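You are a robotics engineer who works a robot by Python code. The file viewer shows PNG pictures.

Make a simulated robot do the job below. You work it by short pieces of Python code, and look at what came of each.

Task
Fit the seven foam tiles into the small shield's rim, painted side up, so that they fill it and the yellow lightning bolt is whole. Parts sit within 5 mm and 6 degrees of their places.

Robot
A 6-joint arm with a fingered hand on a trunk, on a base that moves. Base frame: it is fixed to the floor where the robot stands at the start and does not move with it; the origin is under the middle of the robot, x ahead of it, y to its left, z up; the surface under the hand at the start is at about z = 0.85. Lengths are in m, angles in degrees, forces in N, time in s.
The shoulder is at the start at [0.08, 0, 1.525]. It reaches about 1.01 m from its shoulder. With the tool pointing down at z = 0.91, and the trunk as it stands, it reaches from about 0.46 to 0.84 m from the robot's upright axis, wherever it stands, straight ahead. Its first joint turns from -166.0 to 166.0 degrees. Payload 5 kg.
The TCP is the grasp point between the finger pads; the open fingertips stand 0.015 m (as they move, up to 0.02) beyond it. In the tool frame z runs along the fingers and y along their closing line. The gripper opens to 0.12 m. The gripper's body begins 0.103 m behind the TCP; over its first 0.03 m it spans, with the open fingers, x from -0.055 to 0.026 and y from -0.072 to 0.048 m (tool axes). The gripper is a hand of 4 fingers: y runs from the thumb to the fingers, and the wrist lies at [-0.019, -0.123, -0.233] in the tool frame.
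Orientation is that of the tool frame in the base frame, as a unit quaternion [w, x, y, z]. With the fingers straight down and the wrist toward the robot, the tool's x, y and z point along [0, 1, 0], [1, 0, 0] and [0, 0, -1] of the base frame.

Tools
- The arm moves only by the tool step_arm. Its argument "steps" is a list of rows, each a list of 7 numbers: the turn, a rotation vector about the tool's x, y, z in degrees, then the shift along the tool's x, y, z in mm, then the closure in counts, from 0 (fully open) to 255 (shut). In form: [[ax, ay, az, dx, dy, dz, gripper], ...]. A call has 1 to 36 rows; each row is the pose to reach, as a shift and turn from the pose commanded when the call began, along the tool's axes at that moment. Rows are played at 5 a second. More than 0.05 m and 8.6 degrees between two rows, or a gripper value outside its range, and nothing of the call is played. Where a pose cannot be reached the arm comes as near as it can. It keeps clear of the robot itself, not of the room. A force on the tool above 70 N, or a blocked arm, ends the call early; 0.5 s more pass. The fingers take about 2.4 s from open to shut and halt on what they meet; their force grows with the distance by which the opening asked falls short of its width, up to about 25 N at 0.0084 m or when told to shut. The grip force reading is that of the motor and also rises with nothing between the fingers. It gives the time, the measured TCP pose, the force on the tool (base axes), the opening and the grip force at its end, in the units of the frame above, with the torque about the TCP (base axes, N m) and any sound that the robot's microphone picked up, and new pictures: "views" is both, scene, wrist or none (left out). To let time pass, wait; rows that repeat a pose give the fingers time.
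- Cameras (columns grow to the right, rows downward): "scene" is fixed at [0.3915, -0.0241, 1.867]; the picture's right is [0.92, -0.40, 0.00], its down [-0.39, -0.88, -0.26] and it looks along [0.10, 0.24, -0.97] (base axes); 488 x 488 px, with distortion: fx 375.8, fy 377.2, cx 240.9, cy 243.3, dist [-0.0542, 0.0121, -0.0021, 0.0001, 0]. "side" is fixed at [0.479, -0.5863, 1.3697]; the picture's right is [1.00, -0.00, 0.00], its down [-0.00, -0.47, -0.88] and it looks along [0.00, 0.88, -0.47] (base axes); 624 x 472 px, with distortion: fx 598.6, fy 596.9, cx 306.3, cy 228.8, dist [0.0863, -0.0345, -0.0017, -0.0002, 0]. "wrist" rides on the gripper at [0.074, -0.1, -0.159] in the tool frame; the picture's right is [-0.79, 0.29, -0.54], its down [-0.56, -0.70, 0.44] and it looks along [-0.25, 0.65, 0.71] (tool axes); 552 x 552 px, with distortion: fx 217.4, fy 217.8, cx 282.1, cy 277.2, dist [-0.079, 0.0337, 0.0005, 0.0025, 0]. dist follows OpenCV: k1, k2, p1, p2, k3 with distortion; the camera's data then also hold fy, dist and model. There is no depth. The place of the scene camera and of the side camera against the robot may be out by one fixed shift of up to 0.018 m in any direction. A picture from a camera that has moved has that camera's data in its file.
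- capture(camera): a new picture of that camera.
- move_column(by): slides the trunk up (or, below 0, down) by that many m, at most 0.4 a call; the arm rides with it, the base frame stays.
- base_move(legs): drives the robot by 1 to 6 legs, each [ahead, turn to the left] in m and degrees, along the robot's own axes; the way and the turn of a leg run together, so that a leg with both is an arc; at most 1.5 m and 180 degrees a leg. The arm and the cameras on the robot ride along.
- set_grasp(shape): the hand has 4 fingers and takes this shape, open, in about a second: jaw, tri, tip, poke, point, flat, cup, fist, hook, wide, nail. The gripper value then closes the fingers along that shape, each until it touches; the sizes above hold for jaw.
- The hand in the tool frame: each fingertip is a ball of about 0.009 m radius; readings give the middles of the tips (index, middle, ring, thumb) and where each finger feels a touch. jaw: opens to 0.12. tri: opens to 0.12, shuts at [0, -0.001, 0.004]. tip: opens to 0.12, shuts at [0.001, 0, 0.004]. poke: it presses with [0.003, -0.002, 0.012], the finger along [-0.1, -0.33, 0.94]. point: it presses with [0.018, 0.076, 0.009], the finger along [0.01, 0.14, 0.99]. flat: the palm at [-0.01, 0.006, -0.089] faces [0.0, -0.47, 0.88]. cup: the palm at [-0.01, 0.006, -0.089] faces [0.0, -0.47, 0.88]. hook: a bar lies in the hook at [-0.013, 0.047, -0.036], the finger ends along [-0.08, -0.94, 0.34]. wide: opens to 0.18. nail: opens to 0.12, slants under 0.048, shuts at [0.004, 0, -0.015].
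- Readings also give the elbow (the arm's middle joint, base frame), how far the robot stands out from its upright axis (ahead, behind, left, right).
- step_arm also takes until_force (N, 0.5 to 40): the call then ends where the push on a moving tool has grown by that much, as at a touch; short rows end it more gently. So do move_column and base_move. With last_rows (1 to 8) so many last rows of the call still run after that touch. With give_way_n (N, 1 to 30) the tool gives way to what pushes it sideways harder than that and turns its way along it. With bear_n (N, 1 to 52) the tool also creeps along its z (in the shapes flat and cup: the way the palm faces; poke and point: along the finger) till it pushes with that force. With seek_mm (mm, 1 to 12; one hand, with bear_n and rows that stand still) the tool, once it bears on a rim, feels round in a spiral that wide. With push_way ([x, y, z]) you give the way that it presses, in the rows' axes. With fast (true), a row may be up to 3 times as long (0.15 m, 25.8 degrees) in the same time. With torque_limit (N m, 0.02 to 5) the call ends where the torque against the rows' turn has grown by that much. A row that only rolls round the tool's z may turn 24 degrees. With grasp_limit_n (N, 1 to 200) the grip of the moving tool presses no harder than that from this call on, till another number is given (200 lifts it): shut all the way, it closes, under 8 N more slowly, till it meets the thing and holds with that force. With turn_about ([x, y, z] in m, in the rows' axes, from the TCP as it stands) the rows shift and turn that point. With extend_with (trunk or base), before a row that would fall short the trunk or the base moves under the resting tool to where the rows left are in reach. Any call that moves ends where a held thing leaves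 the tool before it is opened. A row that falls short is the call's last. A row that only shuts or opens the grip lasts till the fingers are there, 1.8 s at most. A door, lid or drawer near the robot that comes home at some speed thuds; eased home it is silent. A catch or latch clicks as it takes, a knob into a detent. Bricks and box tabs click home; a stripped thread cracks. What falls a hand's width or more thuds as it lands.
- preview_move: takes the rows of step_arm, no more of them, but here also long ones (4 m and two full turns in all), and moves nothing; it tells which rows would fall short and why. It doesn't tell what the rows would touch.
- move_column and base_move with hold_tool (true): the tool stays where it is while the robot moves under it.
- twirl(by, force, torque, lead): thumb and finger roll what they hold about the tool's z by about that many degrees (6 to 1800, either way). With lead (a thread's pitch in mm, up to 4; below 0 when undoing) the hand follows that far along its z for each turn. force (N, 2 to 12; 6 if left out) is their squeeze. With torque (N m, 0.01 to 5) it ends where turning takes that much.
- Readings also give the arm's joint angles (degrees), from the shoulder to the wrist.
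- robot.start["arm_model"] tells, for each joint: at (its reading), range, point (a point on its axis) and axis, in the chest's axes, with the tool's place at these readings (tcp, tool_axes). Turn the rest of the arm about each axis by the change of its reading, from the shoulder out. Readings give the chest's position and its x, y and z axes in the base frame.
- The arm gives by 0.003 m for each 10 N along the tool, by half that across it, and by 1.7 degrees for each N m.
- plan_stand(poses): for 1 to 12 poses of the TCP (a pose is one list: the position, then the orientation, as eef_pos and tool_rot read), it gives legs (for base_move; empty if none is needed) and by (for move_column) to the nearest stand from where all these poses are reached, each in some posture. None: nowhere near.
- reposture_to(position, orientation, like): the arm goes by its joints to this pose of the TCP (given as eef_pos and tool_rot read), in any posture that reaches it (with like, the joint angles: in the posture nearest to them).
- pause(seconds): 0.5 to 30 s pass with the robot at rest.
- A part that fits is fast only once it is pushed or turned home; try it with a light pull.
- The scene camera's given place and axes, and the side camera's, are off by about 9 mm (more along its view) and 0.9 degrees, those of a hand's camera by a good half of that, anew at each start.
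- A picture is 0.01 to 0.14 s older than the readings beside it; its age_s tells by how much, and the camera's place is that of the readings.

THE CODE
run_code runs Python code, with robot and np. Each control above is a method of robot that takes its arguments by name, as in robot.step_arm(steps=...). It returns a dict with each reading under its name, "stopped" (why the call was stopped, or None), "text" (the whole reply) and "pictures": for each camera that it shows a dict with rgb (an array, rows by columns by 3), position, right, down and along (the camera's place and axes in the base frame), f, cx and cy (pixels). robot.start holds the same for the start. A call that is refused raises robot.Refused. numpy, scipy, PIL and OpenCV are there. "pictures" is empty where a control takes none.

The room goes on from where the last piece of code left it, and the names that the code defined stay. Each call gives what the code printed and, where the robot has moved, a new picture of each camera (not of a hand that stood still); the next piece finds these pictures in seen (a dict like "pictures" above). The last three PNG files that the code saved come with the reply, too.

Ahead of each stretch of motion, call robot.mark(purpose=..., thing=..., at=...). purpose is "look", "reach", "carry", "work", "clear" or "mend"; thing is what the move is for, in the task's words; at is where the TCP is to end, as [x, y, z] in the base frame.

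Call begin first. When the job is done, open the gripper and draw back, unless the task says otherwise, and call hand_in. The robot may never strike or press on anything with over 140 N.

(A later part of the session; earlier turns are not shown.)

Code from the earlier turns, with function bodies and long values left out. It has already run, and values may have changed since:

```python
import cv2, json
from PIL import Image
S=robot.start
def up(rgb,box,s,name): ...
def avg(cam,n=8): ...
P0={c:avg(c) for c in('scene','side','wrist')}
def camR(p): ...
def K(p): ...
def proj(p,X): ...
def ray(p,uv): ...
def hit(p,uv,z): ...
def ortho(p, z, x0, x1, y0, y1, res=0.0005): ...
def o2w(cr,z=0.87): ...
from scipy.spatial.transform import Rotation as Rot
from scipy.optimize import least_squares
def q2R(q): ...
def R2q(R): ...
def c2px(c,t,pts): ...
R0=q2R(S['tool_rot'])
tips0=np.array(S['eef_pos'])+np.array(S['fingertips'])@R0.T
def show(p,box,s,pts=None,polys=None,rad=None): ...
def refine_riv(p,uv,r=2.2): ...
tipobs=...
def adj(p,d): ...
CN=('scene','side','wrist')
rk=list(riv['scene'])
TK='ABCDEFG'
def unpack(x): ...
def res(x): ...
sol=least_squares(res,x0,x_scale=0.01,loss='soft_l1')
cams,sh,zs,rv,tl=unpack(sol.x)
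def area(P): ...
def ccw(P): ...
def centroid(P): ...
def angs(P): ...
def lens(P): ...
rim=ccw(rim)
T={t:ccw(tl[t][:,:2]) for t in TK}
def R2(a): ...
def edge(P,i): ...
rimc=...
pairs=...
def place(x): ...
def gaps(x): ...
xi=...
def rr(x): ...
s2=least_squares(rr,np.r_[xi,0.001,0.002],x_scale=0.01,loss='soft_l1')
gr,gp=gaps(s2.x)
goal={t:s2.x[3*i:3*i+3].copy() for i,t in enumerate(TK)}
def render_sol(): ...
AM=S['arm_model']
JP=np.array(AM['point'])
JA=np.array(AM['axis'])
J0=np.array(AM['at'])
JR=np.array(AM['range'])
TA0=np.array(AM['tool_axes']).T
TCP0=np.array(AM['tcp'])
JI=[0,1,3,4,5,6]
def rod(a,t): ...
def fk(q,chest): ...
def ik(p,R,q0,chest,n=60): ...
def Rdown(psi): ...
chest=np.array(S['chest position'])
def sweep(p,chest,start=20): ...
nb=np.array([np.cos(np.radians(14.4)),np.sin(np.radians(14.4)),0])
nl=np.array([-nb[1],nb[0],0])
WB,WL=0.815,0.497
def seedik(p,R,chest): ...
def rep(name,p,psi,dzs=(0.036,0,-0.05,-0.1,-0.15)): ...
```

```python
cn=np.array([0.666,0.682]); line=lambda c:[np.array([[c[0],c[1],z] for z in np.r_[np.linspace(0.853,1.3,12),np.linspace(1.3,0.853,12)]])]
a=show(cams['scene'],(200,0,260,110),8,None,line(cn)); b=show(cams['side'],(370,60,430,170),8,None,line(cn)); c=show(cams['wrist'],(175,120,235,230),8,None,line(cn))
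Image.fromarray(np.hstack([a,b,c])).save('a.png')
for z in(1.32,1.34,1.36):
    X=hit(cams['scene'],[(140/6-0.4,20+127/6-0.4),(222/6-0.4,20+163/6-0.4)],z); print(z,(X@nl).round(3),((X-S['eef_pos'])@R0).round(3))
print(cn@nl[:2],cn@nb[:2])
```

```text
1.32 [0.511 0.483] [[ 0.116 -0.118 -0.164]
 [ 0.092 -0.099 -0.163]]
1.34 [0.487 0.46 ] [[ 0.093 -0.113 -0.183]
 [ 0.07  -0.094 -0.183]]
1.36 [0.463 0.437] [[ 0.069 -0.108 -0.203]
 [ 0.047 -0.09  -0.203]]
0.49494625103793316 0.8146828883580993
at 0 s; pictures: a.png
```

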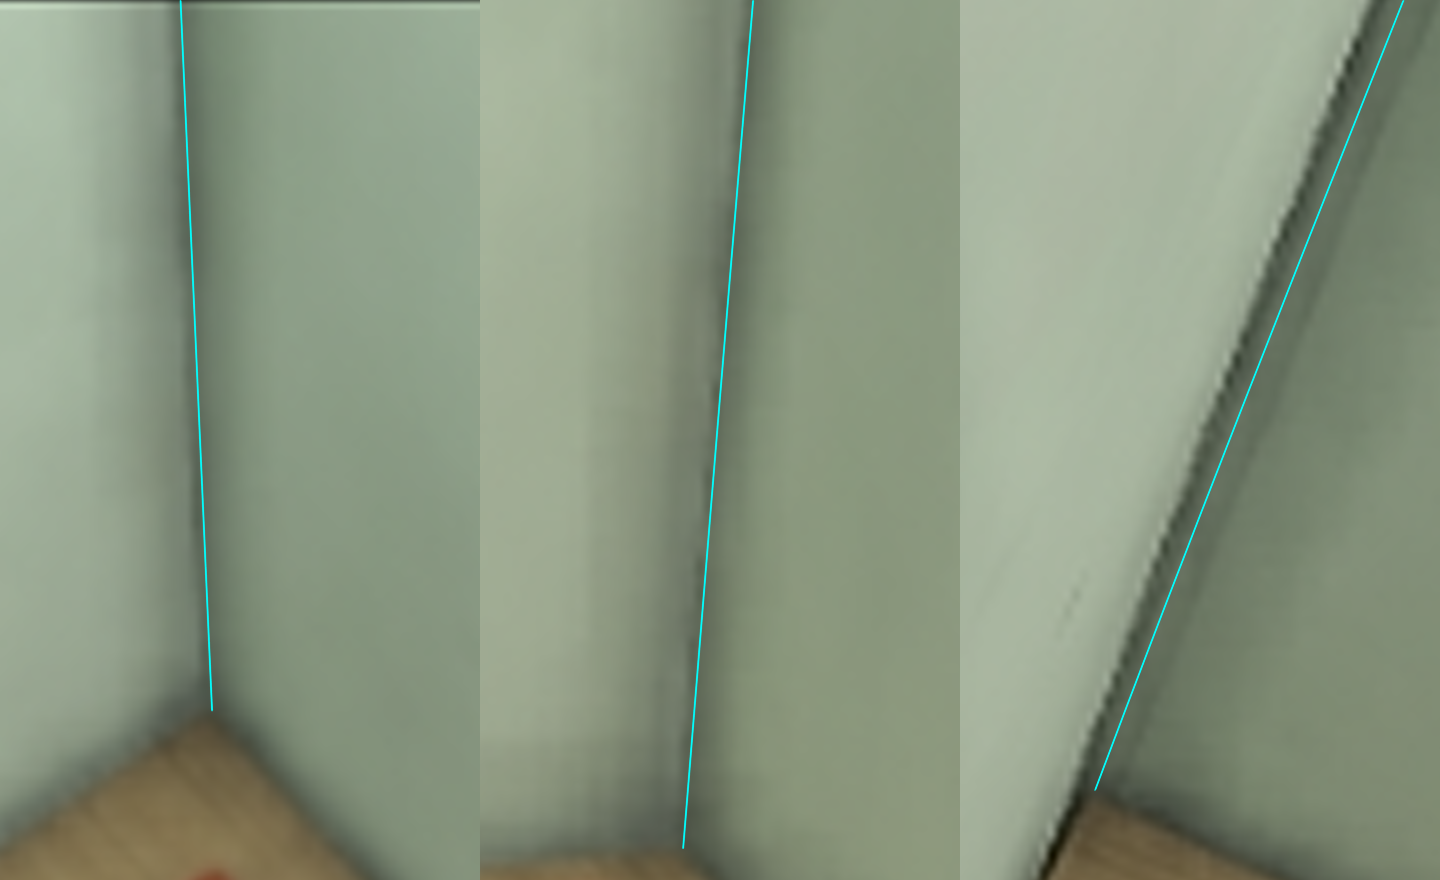

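```python
from scipy.spatial.transform import Slerp
import time
last=dict(S); log=[]
cmd={'p':np.array([0.3618,0.4729,1.157]),'R':Rdown(0),'g':0}
def Rt(psi,roll=0,pitch=0): return Rdown(psi)@Rot.from_euler('y',roll,degrees=True).as_matrix()@Rot.from_euler('x',pitch,degrees=True).as_matrix()
def cnt(w): return float(np.clip(255*(1-w/0.12),0,255))
def brief(r):
    global last
    last=r; log.append({k:v for k,v in r.items() if k!='pictures'})
    print({k:r.get(k) for k in('stopped','clock','eef_pos','tool_rot','wrist_force','opening','finger_force','joint angles','trunk travel left (down, up)')})
    print('tips',r.get('fingertips'),{k:v for k,v in r.items() if k not in S and k!='pictures'})
def torows(poses):
    rows=[]
    for p,R,g in poses:
        rows.append([float(v) for v in np.r_[np.degrees(Rot.from_matrix(cmd['R'].T@R).as_rotvec()),1000*cmd['R'].T@(p-cmd['p']),round(g)]])
    return rows
def path(way,vmax=0.04,amax=7.0,blend=0.04,nmin=2,gspan=(0,1)):
    # way: list of (p,R,g); rounded corners, eased speed
    W=[(cmd['p'],cmd['R'],cmd['g'])]+list(way)
    d=[max(np.linalg.norm(W[i+1][0]-W[i][0])/vmax,np.degrees(Rot.from_matrix(W[i][1].T@W[i+1][1]).magnitude())/amax,1e-3) for i in range(len(W)-1)]
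    s=np.r_[0,np.cumsum(d)]; u=np.linspace(0,s[-1],400)
    Pp=np.array([np.interp(u,s,[w[0][k] for w in W]) for k in range(3)]).T
    k=int(blend/vmax/ (u[1]-u[0])/2)
    if len(W)>2 and k>0:
        k=min(k,100); ext=np.vstack([2*Pp[0]-Pp[k:0:-1],Pp,2*Pp[-1]-Pp[-2:-k-2:-1]])
        Pp=np.array([np.convolve(ext[:,j],np.ones(2*k+1)/(2*k+1),'valid') for j in range(3)]).T
    sl=Slerp(s,Rot.from_matrix([w[1] for w in W]))
    n=max(nmin,int(np.ceil(s[-1]+2))); t=np.arange(n)+0.5
    v=np.minimum(1,np.minimum(t,n-t)/2.0); c=np.cumsum(v)/v.sum()*s[-1]; c=np.minimum(c,s[-1])
    return [(np.array([np.interp(ci,u,Pp[:,j]) for j in range(3)]),sl(ci).as_matrix(),np.interp(ci,s,[w[2] for w in W])) for ci in c]
HP=np.array([[0.1,-0.113,-0.183],[0.097,-0.095,-0.155],[0.029,0.088,0],[-0.06,0.088,0],[0.029,-0.08,0],[-0.06,-0.08,0]])
def wallclear(poses):
    m=[9,9]
    for p,R,g in poses:
        X=p+HP@R.T; w=p+R@np.array([-0.019,-0.123,-0.233])
        m=[min(m[0],WL-(X@nl).max(),WL-w@nl-0.065),min(m[1],WB-(X@nb).max(),WB-w@nb-0.065)]
    return np.round(m,3)
WL=0.495
def run(poses,views='none',**kw):
    for i in range(0,len(poses),36):
        ch=poses[i:i+36]
        r=robot.step_arm(steps=torows(ch),**kw)
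        if r['stopped']:
            cmd['p']=np.array(r['eef_pos']); cmd['R']=q2R(r['tool_rot']); cmd['g']=ch[-1][2]; brief(r); print(r['text']); return r
        cmd['p'],cmd['R'],cmd['g']=ch[-1][0].copy(),ch[-1][1].copy(),ch[-1][2]
    brief(r); print('pos err',((np.array(r['eef_pos'])-cmd['p'])*1e3).round(1),'rot err',np.degrees(Rot.from_matrix(q2R(r['tool_rot'])@cmd['R'].T).as_rotvec()).round(2))
    return r
def prev(poses):
    ix=np.unique(np.linspace(0,len(poses)-1,min(36,len(poses))).round().astype(int))
    print(robot.preview_move(steps=torows([poses[i] for i in ix]))['text'])
P=T['C']; _,_,d,n=edge(P,2); print(np.degrees(np.arctan2(n[1],n[0])),P)
Rg=Rt(14,4); print(Rg@np.array([0.074,-0.1,-0.159]),Rt(14,0)@np.array([0.074,-0.1,-0.159]))
pg=np.r_[centroid(P),0.915]-0.005*nl
ps=path([(pg+[0,0,0.05],Rg,cnt(0.076)),(pg,Rg,cnt(0.076))])
print(len(ps),wallclear(ps[:1]),wallclear(ps[-1:])); prev(ps)
```

```text
13.837195973560918 [[0.2985227  0.50997862]
 [0.30828991 0.46775621]
 [0.36541969 0.45079793]
 [0.34253825 0.54369408]]
[-0.11220496  0.03667297  0.16377466] [-0.11493179  0.04760969  0.159     ]
9 [0.002 0.256] [0.017 0.283]
every row is in reach
fingertips at the last pose, as now bent (base frame): [[0.398, 0.513, 0.912], [0.404, 0.492, 0.909], [0.409, 0.47, 0.913], [0.267, 0.472, 0.913]]
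at 0 s; pictures: scene, wrist, side
```

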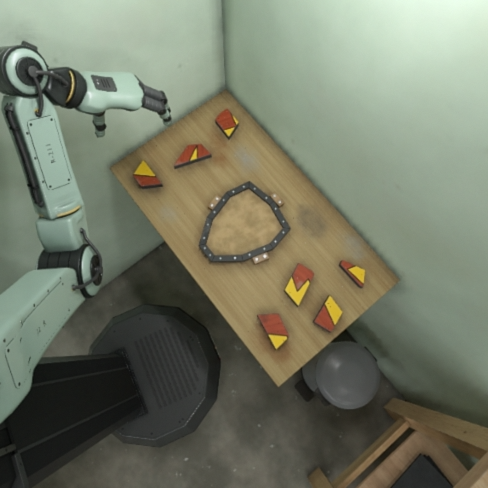

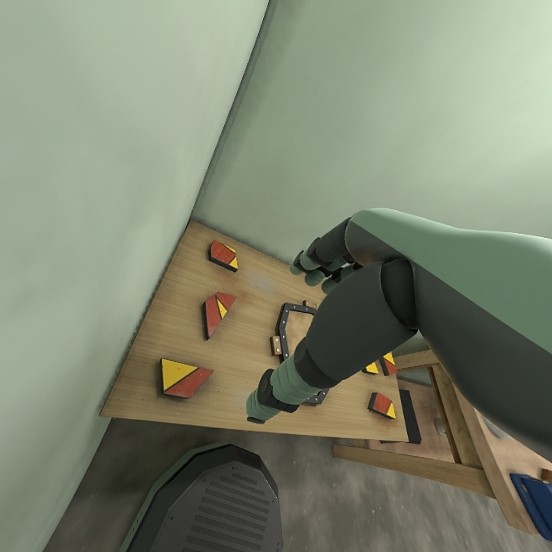

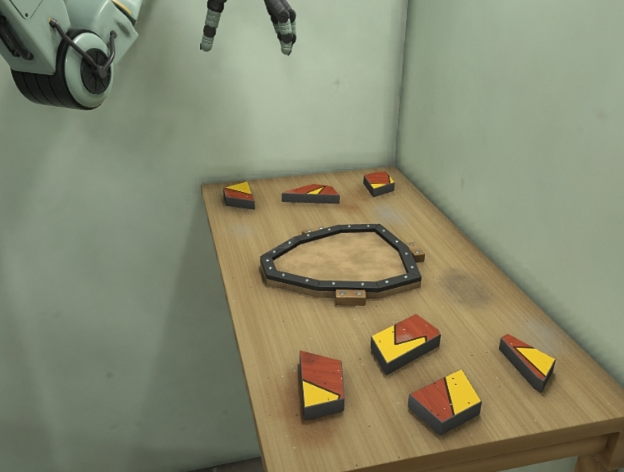

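```python
robot.mark(purpose='reach',thing='foam tile near left (C)',at=[float(pg[0]),float(pg[1]),0.872])
r=robot.set_grasp(shape='tri'); brief(r)
ps=path([(pg+[0,0,0.05],Rg,cnt(0.076)),(pg,Rg,cnt(0.076))],vmax=0.03)
r=run(ps)
views=[]
def snap(tag,n=5):
    v={'tag':tag,'read':{k:x for k,x in last.items() if k!='pictures'},'wrist':avg('wrist',n),'side':avg('side',2),'scene':avg('scene',2)}
    views.append(v); return v
v=snap('C hover')
print(v['wrist']['position'],v['wrist']['right'],v['wrist']['along'])
```

```text
{'stopped': None, 'clock': 0.9, 'eef_pos': [0.3611, 0.4735, 1.1569], 'tool_rot': [0.001, 0.707, 0.707, 0.0], 'wrist_force': [0.1, -0.1, -0.1], 'opening': 0.1187, 'finger_force': 0.1, 'joint angles': [-70.6, 26.0, 0.0, 109.1, -38.9, -115.2, 47.3], 'trunk travel left (down, up)': [-0.804, 0.036]}
tips [[0.0107, 0.0682, 0.0035], [-0.0109, 0.068, 0.0041], [-0.0331, -0.008, -0.0635], [0.0002, -0.0701, 0.0027]] {}
{'stopped': None, 'clock': 3.5, 'eef_pos': [0.3342, 0.4883, 0.9141], 'tool_rot': [-0.026, 0.613, 0.789, 0.02], 'wrist_force': [-0.8, 0.1, 0.4], 'opening': 0.0752, 'finger_force': 0.0, 'joint angles': [-71.4, 9.6, 0.0, 89.5, -29.5, -76.1, 59.8], 'trunk travel left (down, up)': [-0.804, 0.036]}
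tips [[0.0106, 0.0464, 0.0045], [-0.012, 0.0466, 0.0046], [-0.0334, -0.0082, -0.0649], [-0.0006, -0.0474, 0.0044]] {"joints allow a turn about the tool's z of": [120.0, -190.0]}
pos err [ 1.1 -0.3 -0.9] rot err [-0.24 -0.04  0.31]
[0.2203 0.5249 1.0779] [ 0.4806 -0.7282  0.4887] [ 0.6839 -0.0376 -0.7287]
at 4 s; pictures: scene, wrist, side
```

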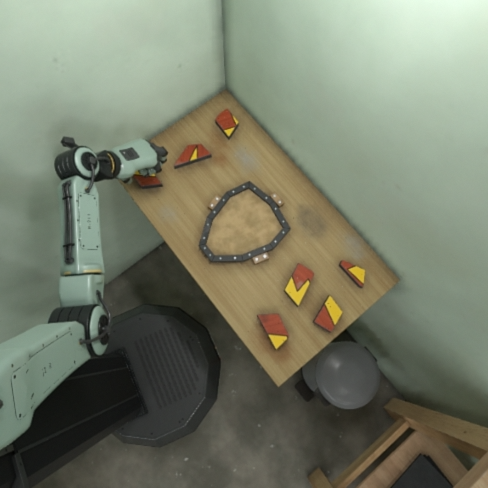

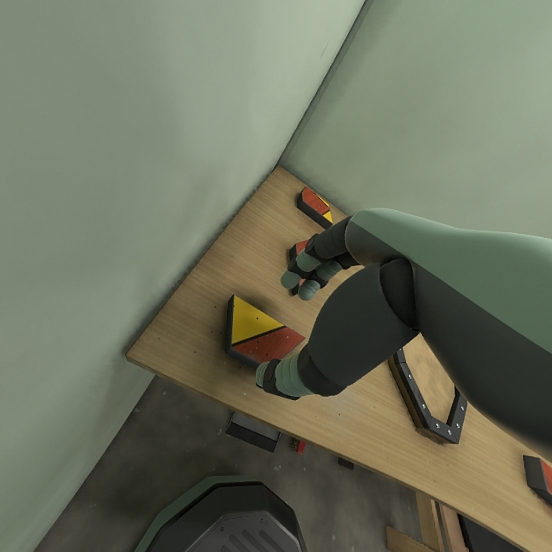

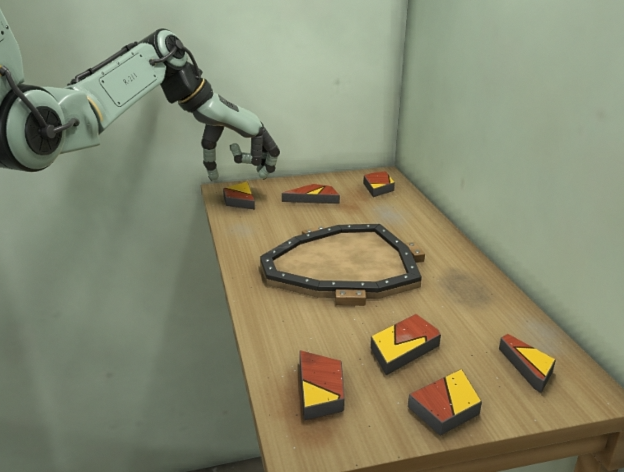

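```python
# wrist mount correction expressed in the camera frame
Rc0=camR(P0['wrist']); mount=np.r_[Rc0@sol.x[12:15],Rc0@sol.x[15:18]]
def wcam(p,m=None):
    m=mount if m is None else m; Rc=camR(p); return adj(p,np.r_[Rc.T@m[:3],Rc.T@m[3:6]])
def withimg(cam,p): q=dict(cam); q['rgb']=p['rgb']; return q
def tipsw(rd): return np.array(rd['eef_pos'])+np.array(rd['fingertips'])@q2R(rd['tool_rot']).T
def z3(P,z): return np.c_[P,np.full(len(P),z)]
polys=[z3(T[t],zs[1]) for t in TK]+[z3(rim,zs[2])]
tw=tipsw(v['read'])
Image.fromarray(show(wcam(v['wrist']),(200,170,480,460),4,list(tw[[0,1,3]])+[rv[k] for k in rk],polys)).save('a.png')
Image.fromarray(show(withimg(cams['side'],v['side']),(180,90,310,220),9,tw,polys,rad=0.008)).save('b.png')
```

```text
at 4 s; pictures: a.png, b.png
```

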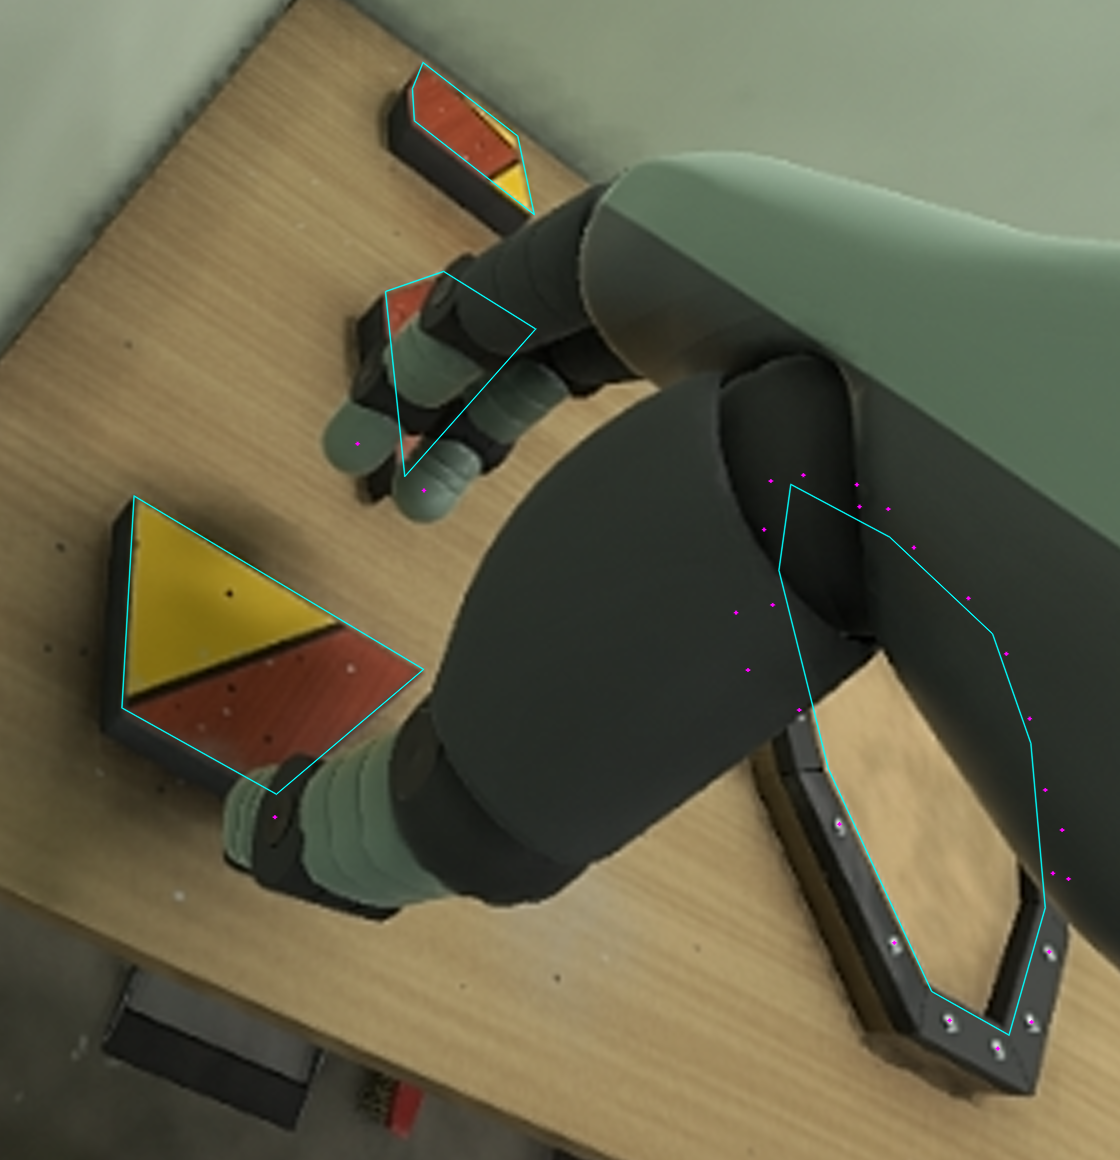

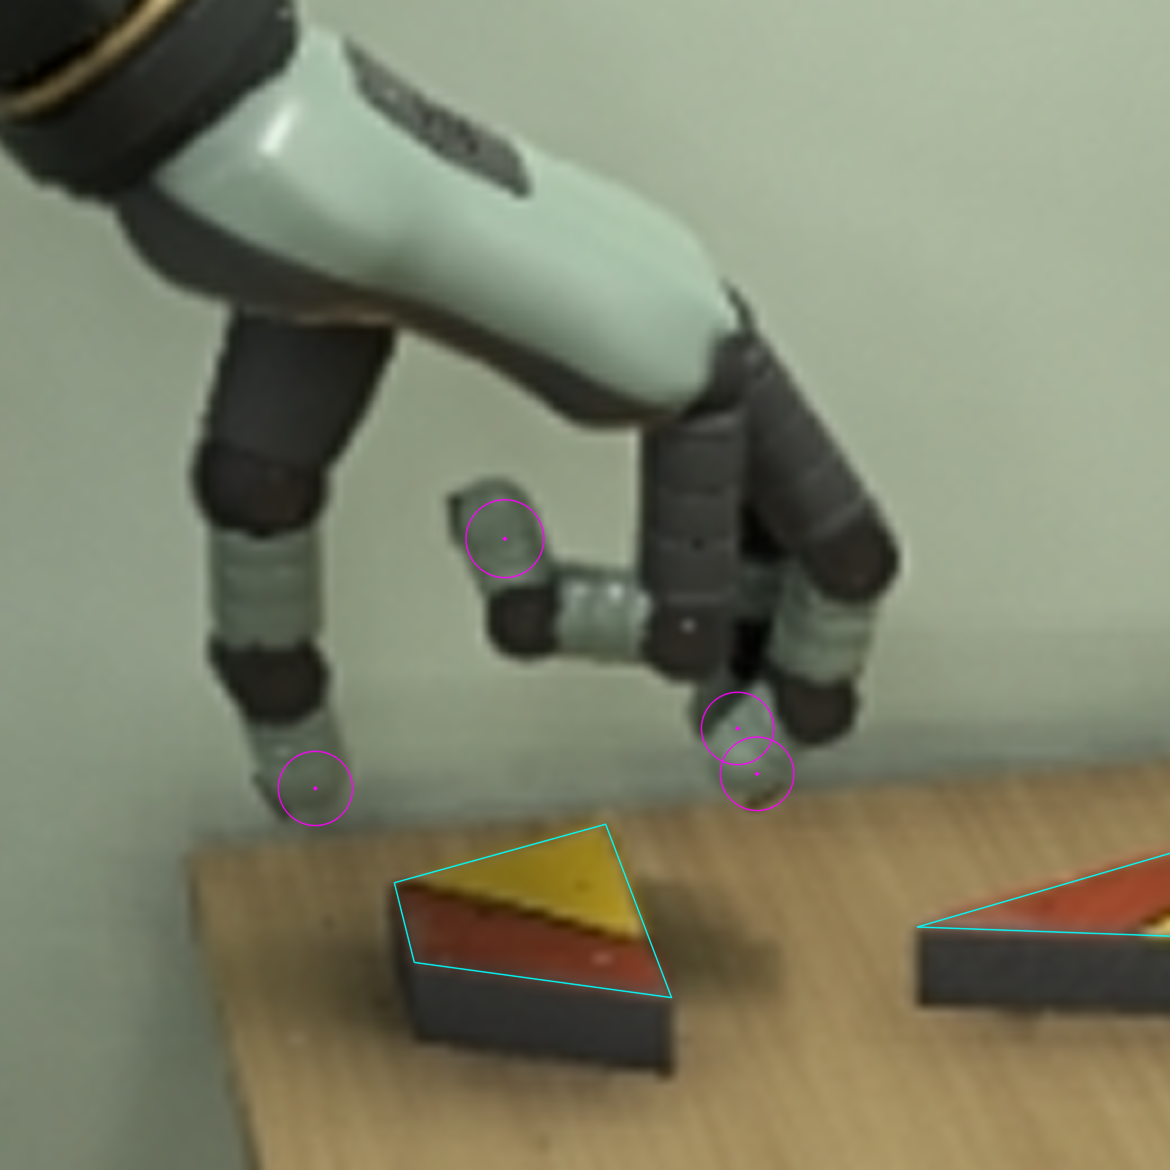

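```python
Image.fromarray(show(v['wrist'],(215,285,315,380),12)).save('a.png')
Image.fromarray(show(P0['side'],(360,305,495,440),9)).save('b.png')
Image.fromarray(show(v['wrist'],(380,330,480,455),10)).save('c.png')
```

```text
at 4 s; pictures: a.png, b.png, c.png
```

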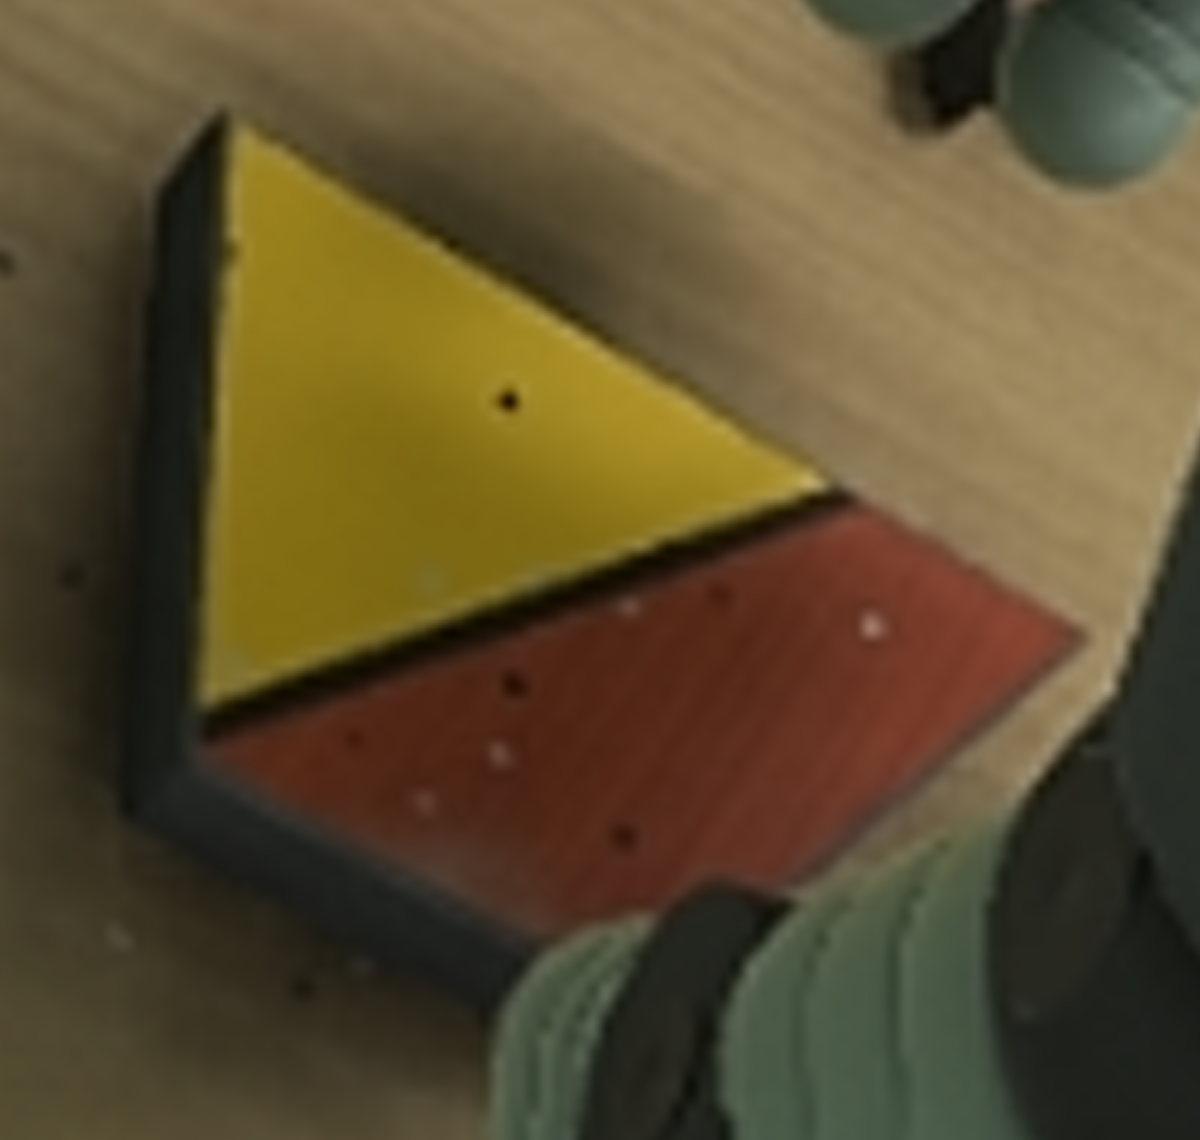

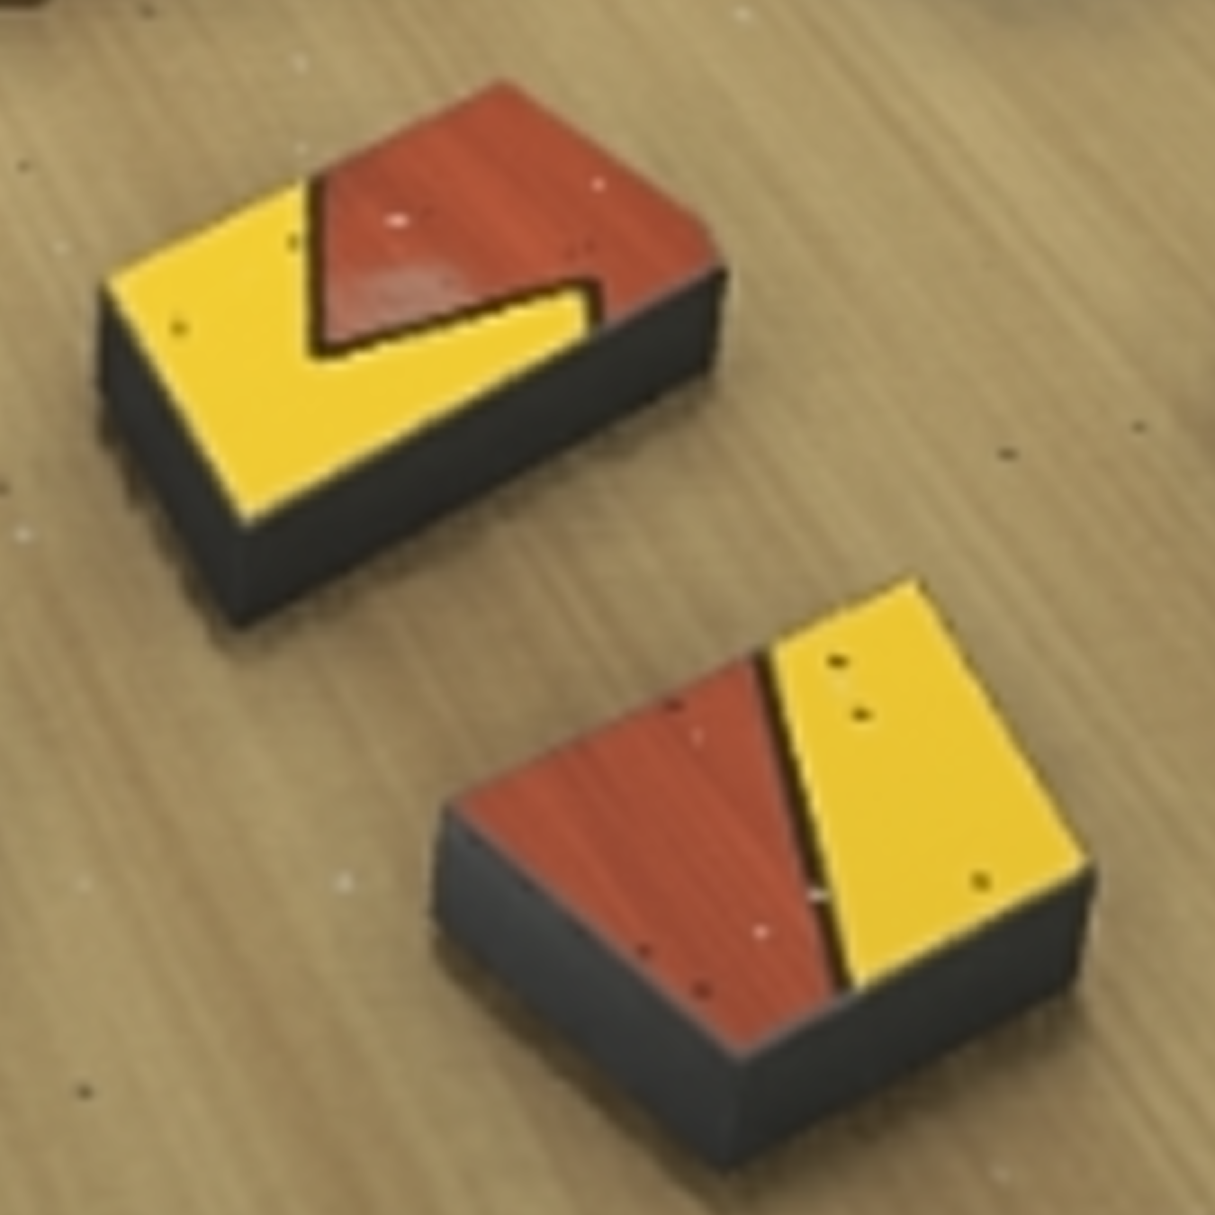

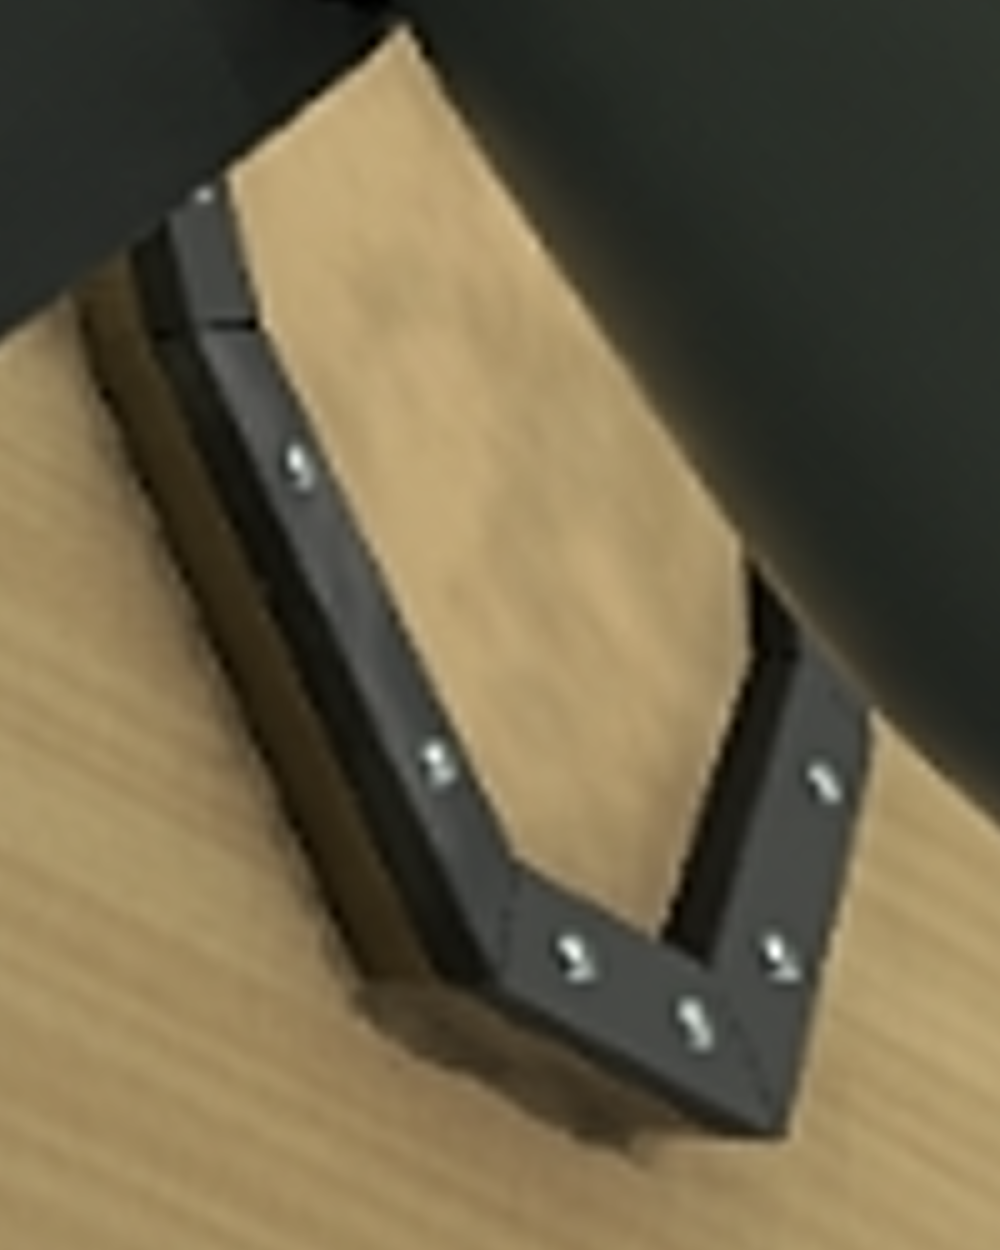

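```python
from scipy.ndimage import map_coordinates
def offs(P,d):
    n=np.array([edge(P,i)[3] for i in range(len(P))]); m=np.roll(n,1,0)
    return P+d*(n+m)/(1+(n*m).sum(1))[:,None]
C0={t:centroid(T[t]) for t in TK}
M={'scene':sol.x[0:6].copy(),'side':sol.x[6:12].copy(),'mount':mount.copy(),'sh':sh.copy(),
   'z':np.array([zs[0],zs[1]-zs[0],0.865,0.872,0.016,0.0004]),  # table, thickness, floor, rim top, rim width, paint inset
   'rim':rim.ravel().copy()}
for t in TK:
    M['s'+t]=(T[t]-C0[t]).ravel(); M['p0'+t]=np.r_[C0[t],0.]
def getcam(M,ob):
    if ob['cam']=='wrist':
        c=wcam(ob['p'],M['mount'])
        if ob['id'] in M:
            d=M[ob['id']]; e=ob['tcp']; c=adj(c,np.r_[d[:3]+Rot.from_rotvec(d[3:]).apply(c['position']-e)-(c['position']-e),d[3:]])
        return c
    return adj(ob['p'],M[ob['cam']])
def tileX(M,t,key,P2,dz):
    q=M[key]
    if len(q)==3:
        z=(M['z'][0] if key.startswith('p0') or key.startswith('pt') else M['z'][2])+M['z'][1]
        return np.c_[P2@R2(q[2]).T+q[:2],np.full(len(P2),z+dz)]
    R=Rot.from_rotvec([q[4],q[5],0]).as_matrix()@Rot.from_rotvec([0,0,q[2]]).as_matrix()
    return np.c_[P2,np.full(len(P2),dz)]@R.T+[q[0],q[1],q[3]]
def geo(M,ob):
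    G={}
    ri=M['rim'].reshape(-1,2); ro=offs(ri,M['z'][4])
    G['ri_t']=z3(ri,M['z'][3]);G['ri_b']=z3(ri,M['z'][2]);G['ro_t']=z3(ro,M['z'][3]);G['ro_b']=z3(ro,M['z'][2])
    for t,key in ob['tiles'].items():
        s=M['s'+t].reshape(-1,2)
        G[t+'p']=tileX(M,t,key,offs(s,-M['z'][5]),0); G[t+'t']=tileX(M,t,key,s,0); G[t+'b']=tileX(M,t,key,s,-M['z'][1])
    return G
def sample(img,uv): return np.stack([map_coordinates(img[...,k],[uv[...,1],uv[...,0]],order=3,prefilter=False,mode='nearest') for k in range(3)],-1)
from scipy.ndimage import spline_filter
def measure(M,ob,w=None):
    cam=getcam(M,ob); G=geo(M,ob); w=w or 2.25
    if 'img' not in ob: ob['img']=np.dstack([spline_filter(ob['p']['rgb'][...,k].astype(float)) for k in range(3)])
    E=[] # (polyA,iA,polyB,iB,ref point,kind,sign)
    def facing(P,i):
        a,b=P[i],P[(i+1)%len(P)]; n=np.array([(b-a)[1],-(b-a)[0],0]); n/=np.linalg.norm(n); v=cam['position']-(a+b)/2
        return n@v/np.linalg.norm(v),n
    if ob.get('rim',True):
      for i in range(9):
        j=(i+1)%9; f,n=facing(G['ri_t'],i)
        k='ri_b' if f<0 else 'ri_t'; E.append((k,i,k,j,-n,'dark'))
        if f<0 and i in ob.get('skipin',[]): E.pop()
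        if f>0: pass
        else: E.append(('ro_t',i,'ro_t',j,n,'dark'))
    for t in ob['tiles']:
        N=len(G[t+'t']); fs=[facing(G[t+'t'],i) for i in range(N)]
        for i in range(N):
            j=(i+1)%N; f,n=fs[i]; E.append((t+'p',i,t+'p',j,n,'paint'))
            if ob['cam']!='scene':
                if f>0.25: E.append((t+'b',i,t+'b',j,n,'dark'))
                if (f>0)!=(fs[j][0]>0) and max(f,fs[j][0])>0.25: E.append((t+'t',j,t+'b',j,fs[j][1] if f>0 else n,'dark'))
    hulls={t:cv2.convexHull(proj(cam,np.vstack([G[t+'t'],G[t+'b']])).astype(np.float32)) for t in ob['tiles']}
    tops={t:proj(cam,G[t+'t']).astype(np.float32) for t in ob['tiles']}
    out=[]; H,W=ob['img'].shape[:2]; ss=np.arange(-w,w+1e-6,0.25)
    for ka,i,kb,j,n3,kind in E:
        a,b=G[ka][i],G[kb][j]
        if min((a-cam['position'])@cam['along']/np.linalg.norm(a-cam['position']),(b-cam['position'])@cam['along']/np.linalg.norm(b-cam['position']))<0.45: continue
        ua,ub=proj(cam,[a,b]); L=np.linalg.norm(ub-ua); mg=2.2
        if L<2*mg+0.3: continue
        ts=np.linspace(mg/L,1-mg/L,max(1,int((L-2*mg)/1.5)+1)); X=a+ts[:,None]*(b-a); U=proj(cam,X)
        tg=proj(cam,X+1e-3*(b-a))-U; tg/=np.linalg.norm(tg,axis=1,keepdims=True); nn=np.c_[tg[:,1],-tg[:,0]]
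        if ka!=kb: sg=np.sign((U[0]-proj(cam,G[ka].mean(0)+0.5*(G[kb].mean(0)-G[ka].mean(0))))@nn[0])
        else: sg=np.sign((proj(cam,X[0]+1e-3*n3)-U[0])@nn[0])
        nn*=sg; prof=sample(ob['img'],U[:,None]+ss[None,:,None]*nn[:,None])
        for k in range(len(ts)):
            if not(4<U[k,0]<W-5 and 4<U[k,1]<H-5): continue
            if 'mask' in ob and ob['mask'][int(U[k,1]),int(U[k,0])]: continue
            occ=False
            for t in hulls:
                if t!=ka[0] and cv2.pointPolygonTest(hulls[t],(float(U[k,0]),float(U[k,1])),True)>-w:
                    if kind=='dark' or cv2.pointPolygonTest(tops[t],(float(U[k,0]),float(U[k,1])),True)>-w or G[t+'t'][:,2].mean()>X[k,2]+0.003: occ=True
            if occ: continue
            pr=prof[k]; ci=pr[:3].mean(0); co=pr[-3:].mean(0)
            wood=co[0]>55 and 1.05<co[0]/co[1]<1.32 and 1.25<co[1]/max(co[2],1)<2.0
            if kind=='paint':
                if ci[0]>1.6*ci[1] and ci[0]>55: f=pr[:,0]-pr[:,1]*1.08; mn=22
                elif ci[1]>2.4*ci[2] and ci[0]>95 and ci[0]<1.35*ci[1]: f=(pr[:,0]+pr[:,1])/2-pr[:,2]*1.3; mn=40
                else: continue
                if not wood and (co[1]>co[0]*1.12 and co[1]>45): continue
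                if not wood and co.max()>95: continue
            else:
                if not wood or ci.max()>90 or ci[0]>1.2*ci[1]+3: continue
                f=-pr[:,0]; mn=30
            fi,fo=f[:3].mean(),f[-3:].mean()
            if fi-fo<mn: continue
            lv=(fi+fo)/2; cr=np.where((f[:-1]>=lv)&(f[1:]<lv))[0]
            if len(cr)!=1: continue
            c=cr[0]; s=ss[c]+0.25*(f[c]-lv)/(f[c]-f[c+1])
            sig={'wrist':0.35,'side':0.35,'scene':0.45}[ob['cam']]*(1.8 if (kind=='dark' and ka[0]!='r' and ka==kb) else 1)*np.sqrt(max(1,len(ts)/8))
            out.append((ka,i,kb,j,ts[k],U[k]+s*nn[k],nn[k],sig))
    ob['m']=out
    keys=list(G); off=dict(zip(keys,np.r_[0,np.cumsum([len(G[k]) for k in keys])]))
    ob['A']=dict(ia=np.array([off[o[0]]+o[1] for o in out],int),ib=np.array([off[o[2]]+o[3] for o in out],int),t=np.array([o[4] for o in out]),uv=np.array([o[5] for o in out]).reshape(-1,2),n=np.array([o[6] for o in out]).reshape(-1,2),s=np.array([o[7] for o in out]))
def obres(M,ob):
    A=ob['A']; cam=getcam(M,ob); r=[]
    if len(A['t']):
        V=np.vstack(list(geo(M,ob).values())); X=V[A['ia']]+A['t'][:,None]*(V[A['ib']]-V[A['ia']])
        r.append(((proj(cam,X)-A['uv'])*A['n']).sum(1)/A['s'])
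    for X,uv,s in ob.get('pts',[]): r.append((proj(cam,X)-uv)/s)
    return np.concatenate(r) if r else np.zeros(0)
def solve(M,obs,free,prior,iters=3,ws=None,quiet=False):
    for it in range(iters):
        for ob in obs: measure(M,ob,ws[it] if ws else None)
        sz=[len(M[k]) for k in free]; ix=np.r_[0,np.cumsum(sz)]
        def mk(x):
            N=dict(M)
            for k,a,b in zip(free,ix[:-1],ix[1:]): N[k]=x[a:b]
            return N
        def f(x):
            N=mk(x); r=np.concatenate([obres(N,ob) for ob in obs]); r=np.sign(r)*np.sqrt(2.25*np.log1p(r*r/2.25))
            return np.r_[r,prior(N)]
        s=least_squares(f,np.concatenate([M[k] for k in free]),x_scale=0.001,max_nfev=12,diff_step=None)
        M.update({k:v.copy() for k,v in mk(s.x).items() if k in free})
    sd=np.sqrt(np.diag(np.linalg.pinv(s.jac.T@s.jac)))
    if not quiet:
        for ob in obs:
            r=obres(M,ob)[:len(ob['A']['s'])]*ob['A']['s']; print(ob['id'],len(r),'med px %.2f'%(np.median(np.abs(r)) if len(r) else 0),end='; ')
        print()
    return {k:sd[a:b] for k,a,b in zip(free,ix[:-1],ix[1:])}
state={t:'p0'+t for t in TK}
def mkob(p,cam,id,rd,tiles,**k):
    if cam=='wrist': M.setdefault(id,np.zeros(6))
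    return dict(p=p,cam=cam,id=id,tcp=np.array(rd['eef_pos']),tiles=dict(tiles),**k)
OB=[mkob(P0[c],c,c+'0',S,state,pts=[(tips0[i],np.array(uv),1.5 if c=='wrist' else 0.8) for cc,i,uv in tipobs if cc==c]) for c in CN]
OB.append(mkob(v['wrist'],'wrist','wrist1',v['read'],state,pts=[(tw[0],np.array([200+360/4-.38,170+437/4-.38]),1.2),(tw[1],np.array([200+427/4-.38,170+486/4-.38]),1.2)]))
OB.append(mkob(v['side'],'side','side1',v['read'],{},rim=False,pts=[(tw[3],np.array([180+313/9-.44,90+783/9-.44]),0.8),(tw[1],np.array([180+757/9-.44,90+766/9-.44]),0.8)]))
Minit={k:x.copy() for k,x in M.items()}
def wprior(N,ids): return np.concatenate([N[i]/np.r_[[0.0007]*3,[np.radians(0.15)]*3] for i in ids]+[np.zeros(0)])
def gprior(N):
    r=[(N['scene'][:3]-N['sh'])/0.006,N['scene'][3:]/0.0105,(N['side'][:3]-N['sh'])/0.006,N['side'][3:]/0.0105,N['mount'][:3]/0.003,N['mount'][3:]/0.007,N['sh']/0.009,(N['z']-Minit['z'])/[0.01,0.01,0.01,0.01,0.005,0.0004],(N['rim']-Minit['rim'])/0.003]
    r+=[(N['s'+t]-Minit['s'+t])/0.002 for t in TK]
    return np.r_[np.concatenate(r),wprior(N,[o['id'] for o in OB if o['cam']=='wrist'])]
t0=time.time()
sd=solve(M,OB,['scene','side','mount','sh','z','rim','wrist0','wrist1']+['s'+t for t in TK],gprior,iters=2)
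print(time.time()-t0)
for k in('scene','side','mount','z','wrist0','wrist1'): print(k,M[k].round(4),sd[k].round(4))
print((lens(M['rim'].reshape(-1,2))*1e3).round(1),angs(M['rim'].reshape(-1,2)).round(1))
for t in TK: s=M['s'+t].reshape(-1,2); print(t,(lens(s)*1e3).round(1),angs(s).round(1),(centroid(s)*1e3).round(1))
def over(ob,box,s,pts=None):
    cam=getcam(M,ob); G=geo(M,ob)
    im=show(cam,box,s,pts,[G['ri_t']]+[G[t+'t'] for t in ob['tiles']],rad=0.008 if pts is not None else None)
    for uv in ob['A']['uv']:
        u=((uv-box[:2]+0.5)*s-0.5)*16; cv2.circle(im,(int(u[0]),int(u[1])),20,(255,0,255),-1,cv2.LINE_AA,4)
    return im
Image.fromarray(over(OB[1],(210,160,570,440),4)).save('a.png'); Image.fromarray(over(OB[3],(200,170,480,460),4)).save('b.png')
```

```text
scene0 483 med px 0.08; side0 1037 med px 0.07; wrist0 355 med px 0.09; wrist1 385 med px 0.09; side1 0 med px 0.00; 
11.16042184829712
scene [-0.0089 -0.0157 -0.0043 -0.0045 -0.0097 -0.0079] [0.0026 0.0024 0.0013 0.0023 0.0024 0.0012]
side [-0.0066 -0.0085 -0.0041 -0.0011 -0.0032  0.0091] [0.0012 0.001  0.0012 0.0008 0.0008 0.0012]
mount [-0.0032  0.002   0.0035  0.0019 -0.      0.0011] [0.0008 0.0008 0.0008 0.002  0.0021 0.002 ]
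z [0.8523 0.02   0.8648 0.8714 0.0186 0.001 ] [0.0007 0.0002 0.0006 0.0006 0.0003 0.0001]
wrist0 [-0.0003 -0.0003 -0.0001 -0.0003  0.0004  0.0002] [0.0006 0.0005 0.0006 0.0018 0.002  0.0018]
wrist1 [ 0.0002  0.0004 -0.0002  0.0003 -0.001  -0.0003] [0.0005 0.0005 0.0006 0.0018 0.002  0.0018]
[82.8 72.9 38.7 72.6 84.1 57.9 76.3 77.6 58.5] [153.3 158.8 127.5 126.9 158.9 153.  111.7 158.4 111.4]
A [25.  72.7 53.8 59.7 29.3] [162.7 110.4  64.1 120.1  82.8] [-1.1  0.7]
B [ 39.   78.3 115.8  46.7] [126.2 126.4  41.   66.4] [-0.2  0.1]
C [43.2 59.5 96.7 57.6] [112.4 122.   59.7  65.9] [ 0.1 -0. ]
D [86.6 51.5 66.4 14.8] [112.9  52.1 103.9  91.1] [-0.3 -1.2]
E [55.3 97.1 11.1 41.9 83.9] [112.2  68.  118.1 154.9  86.7] [ 0.  -0.1]
F [51.4 60.8 55.3 83.4] [ 87.6  92.4 111.7  68.3] [-0.2 -0.2]
G [99.4 47.4 65.4 55.7] [ 64.9  77.1 106.6 111.3] [ 0.1 -0.1]
at 4 s; pictures: a.png, b.png
```

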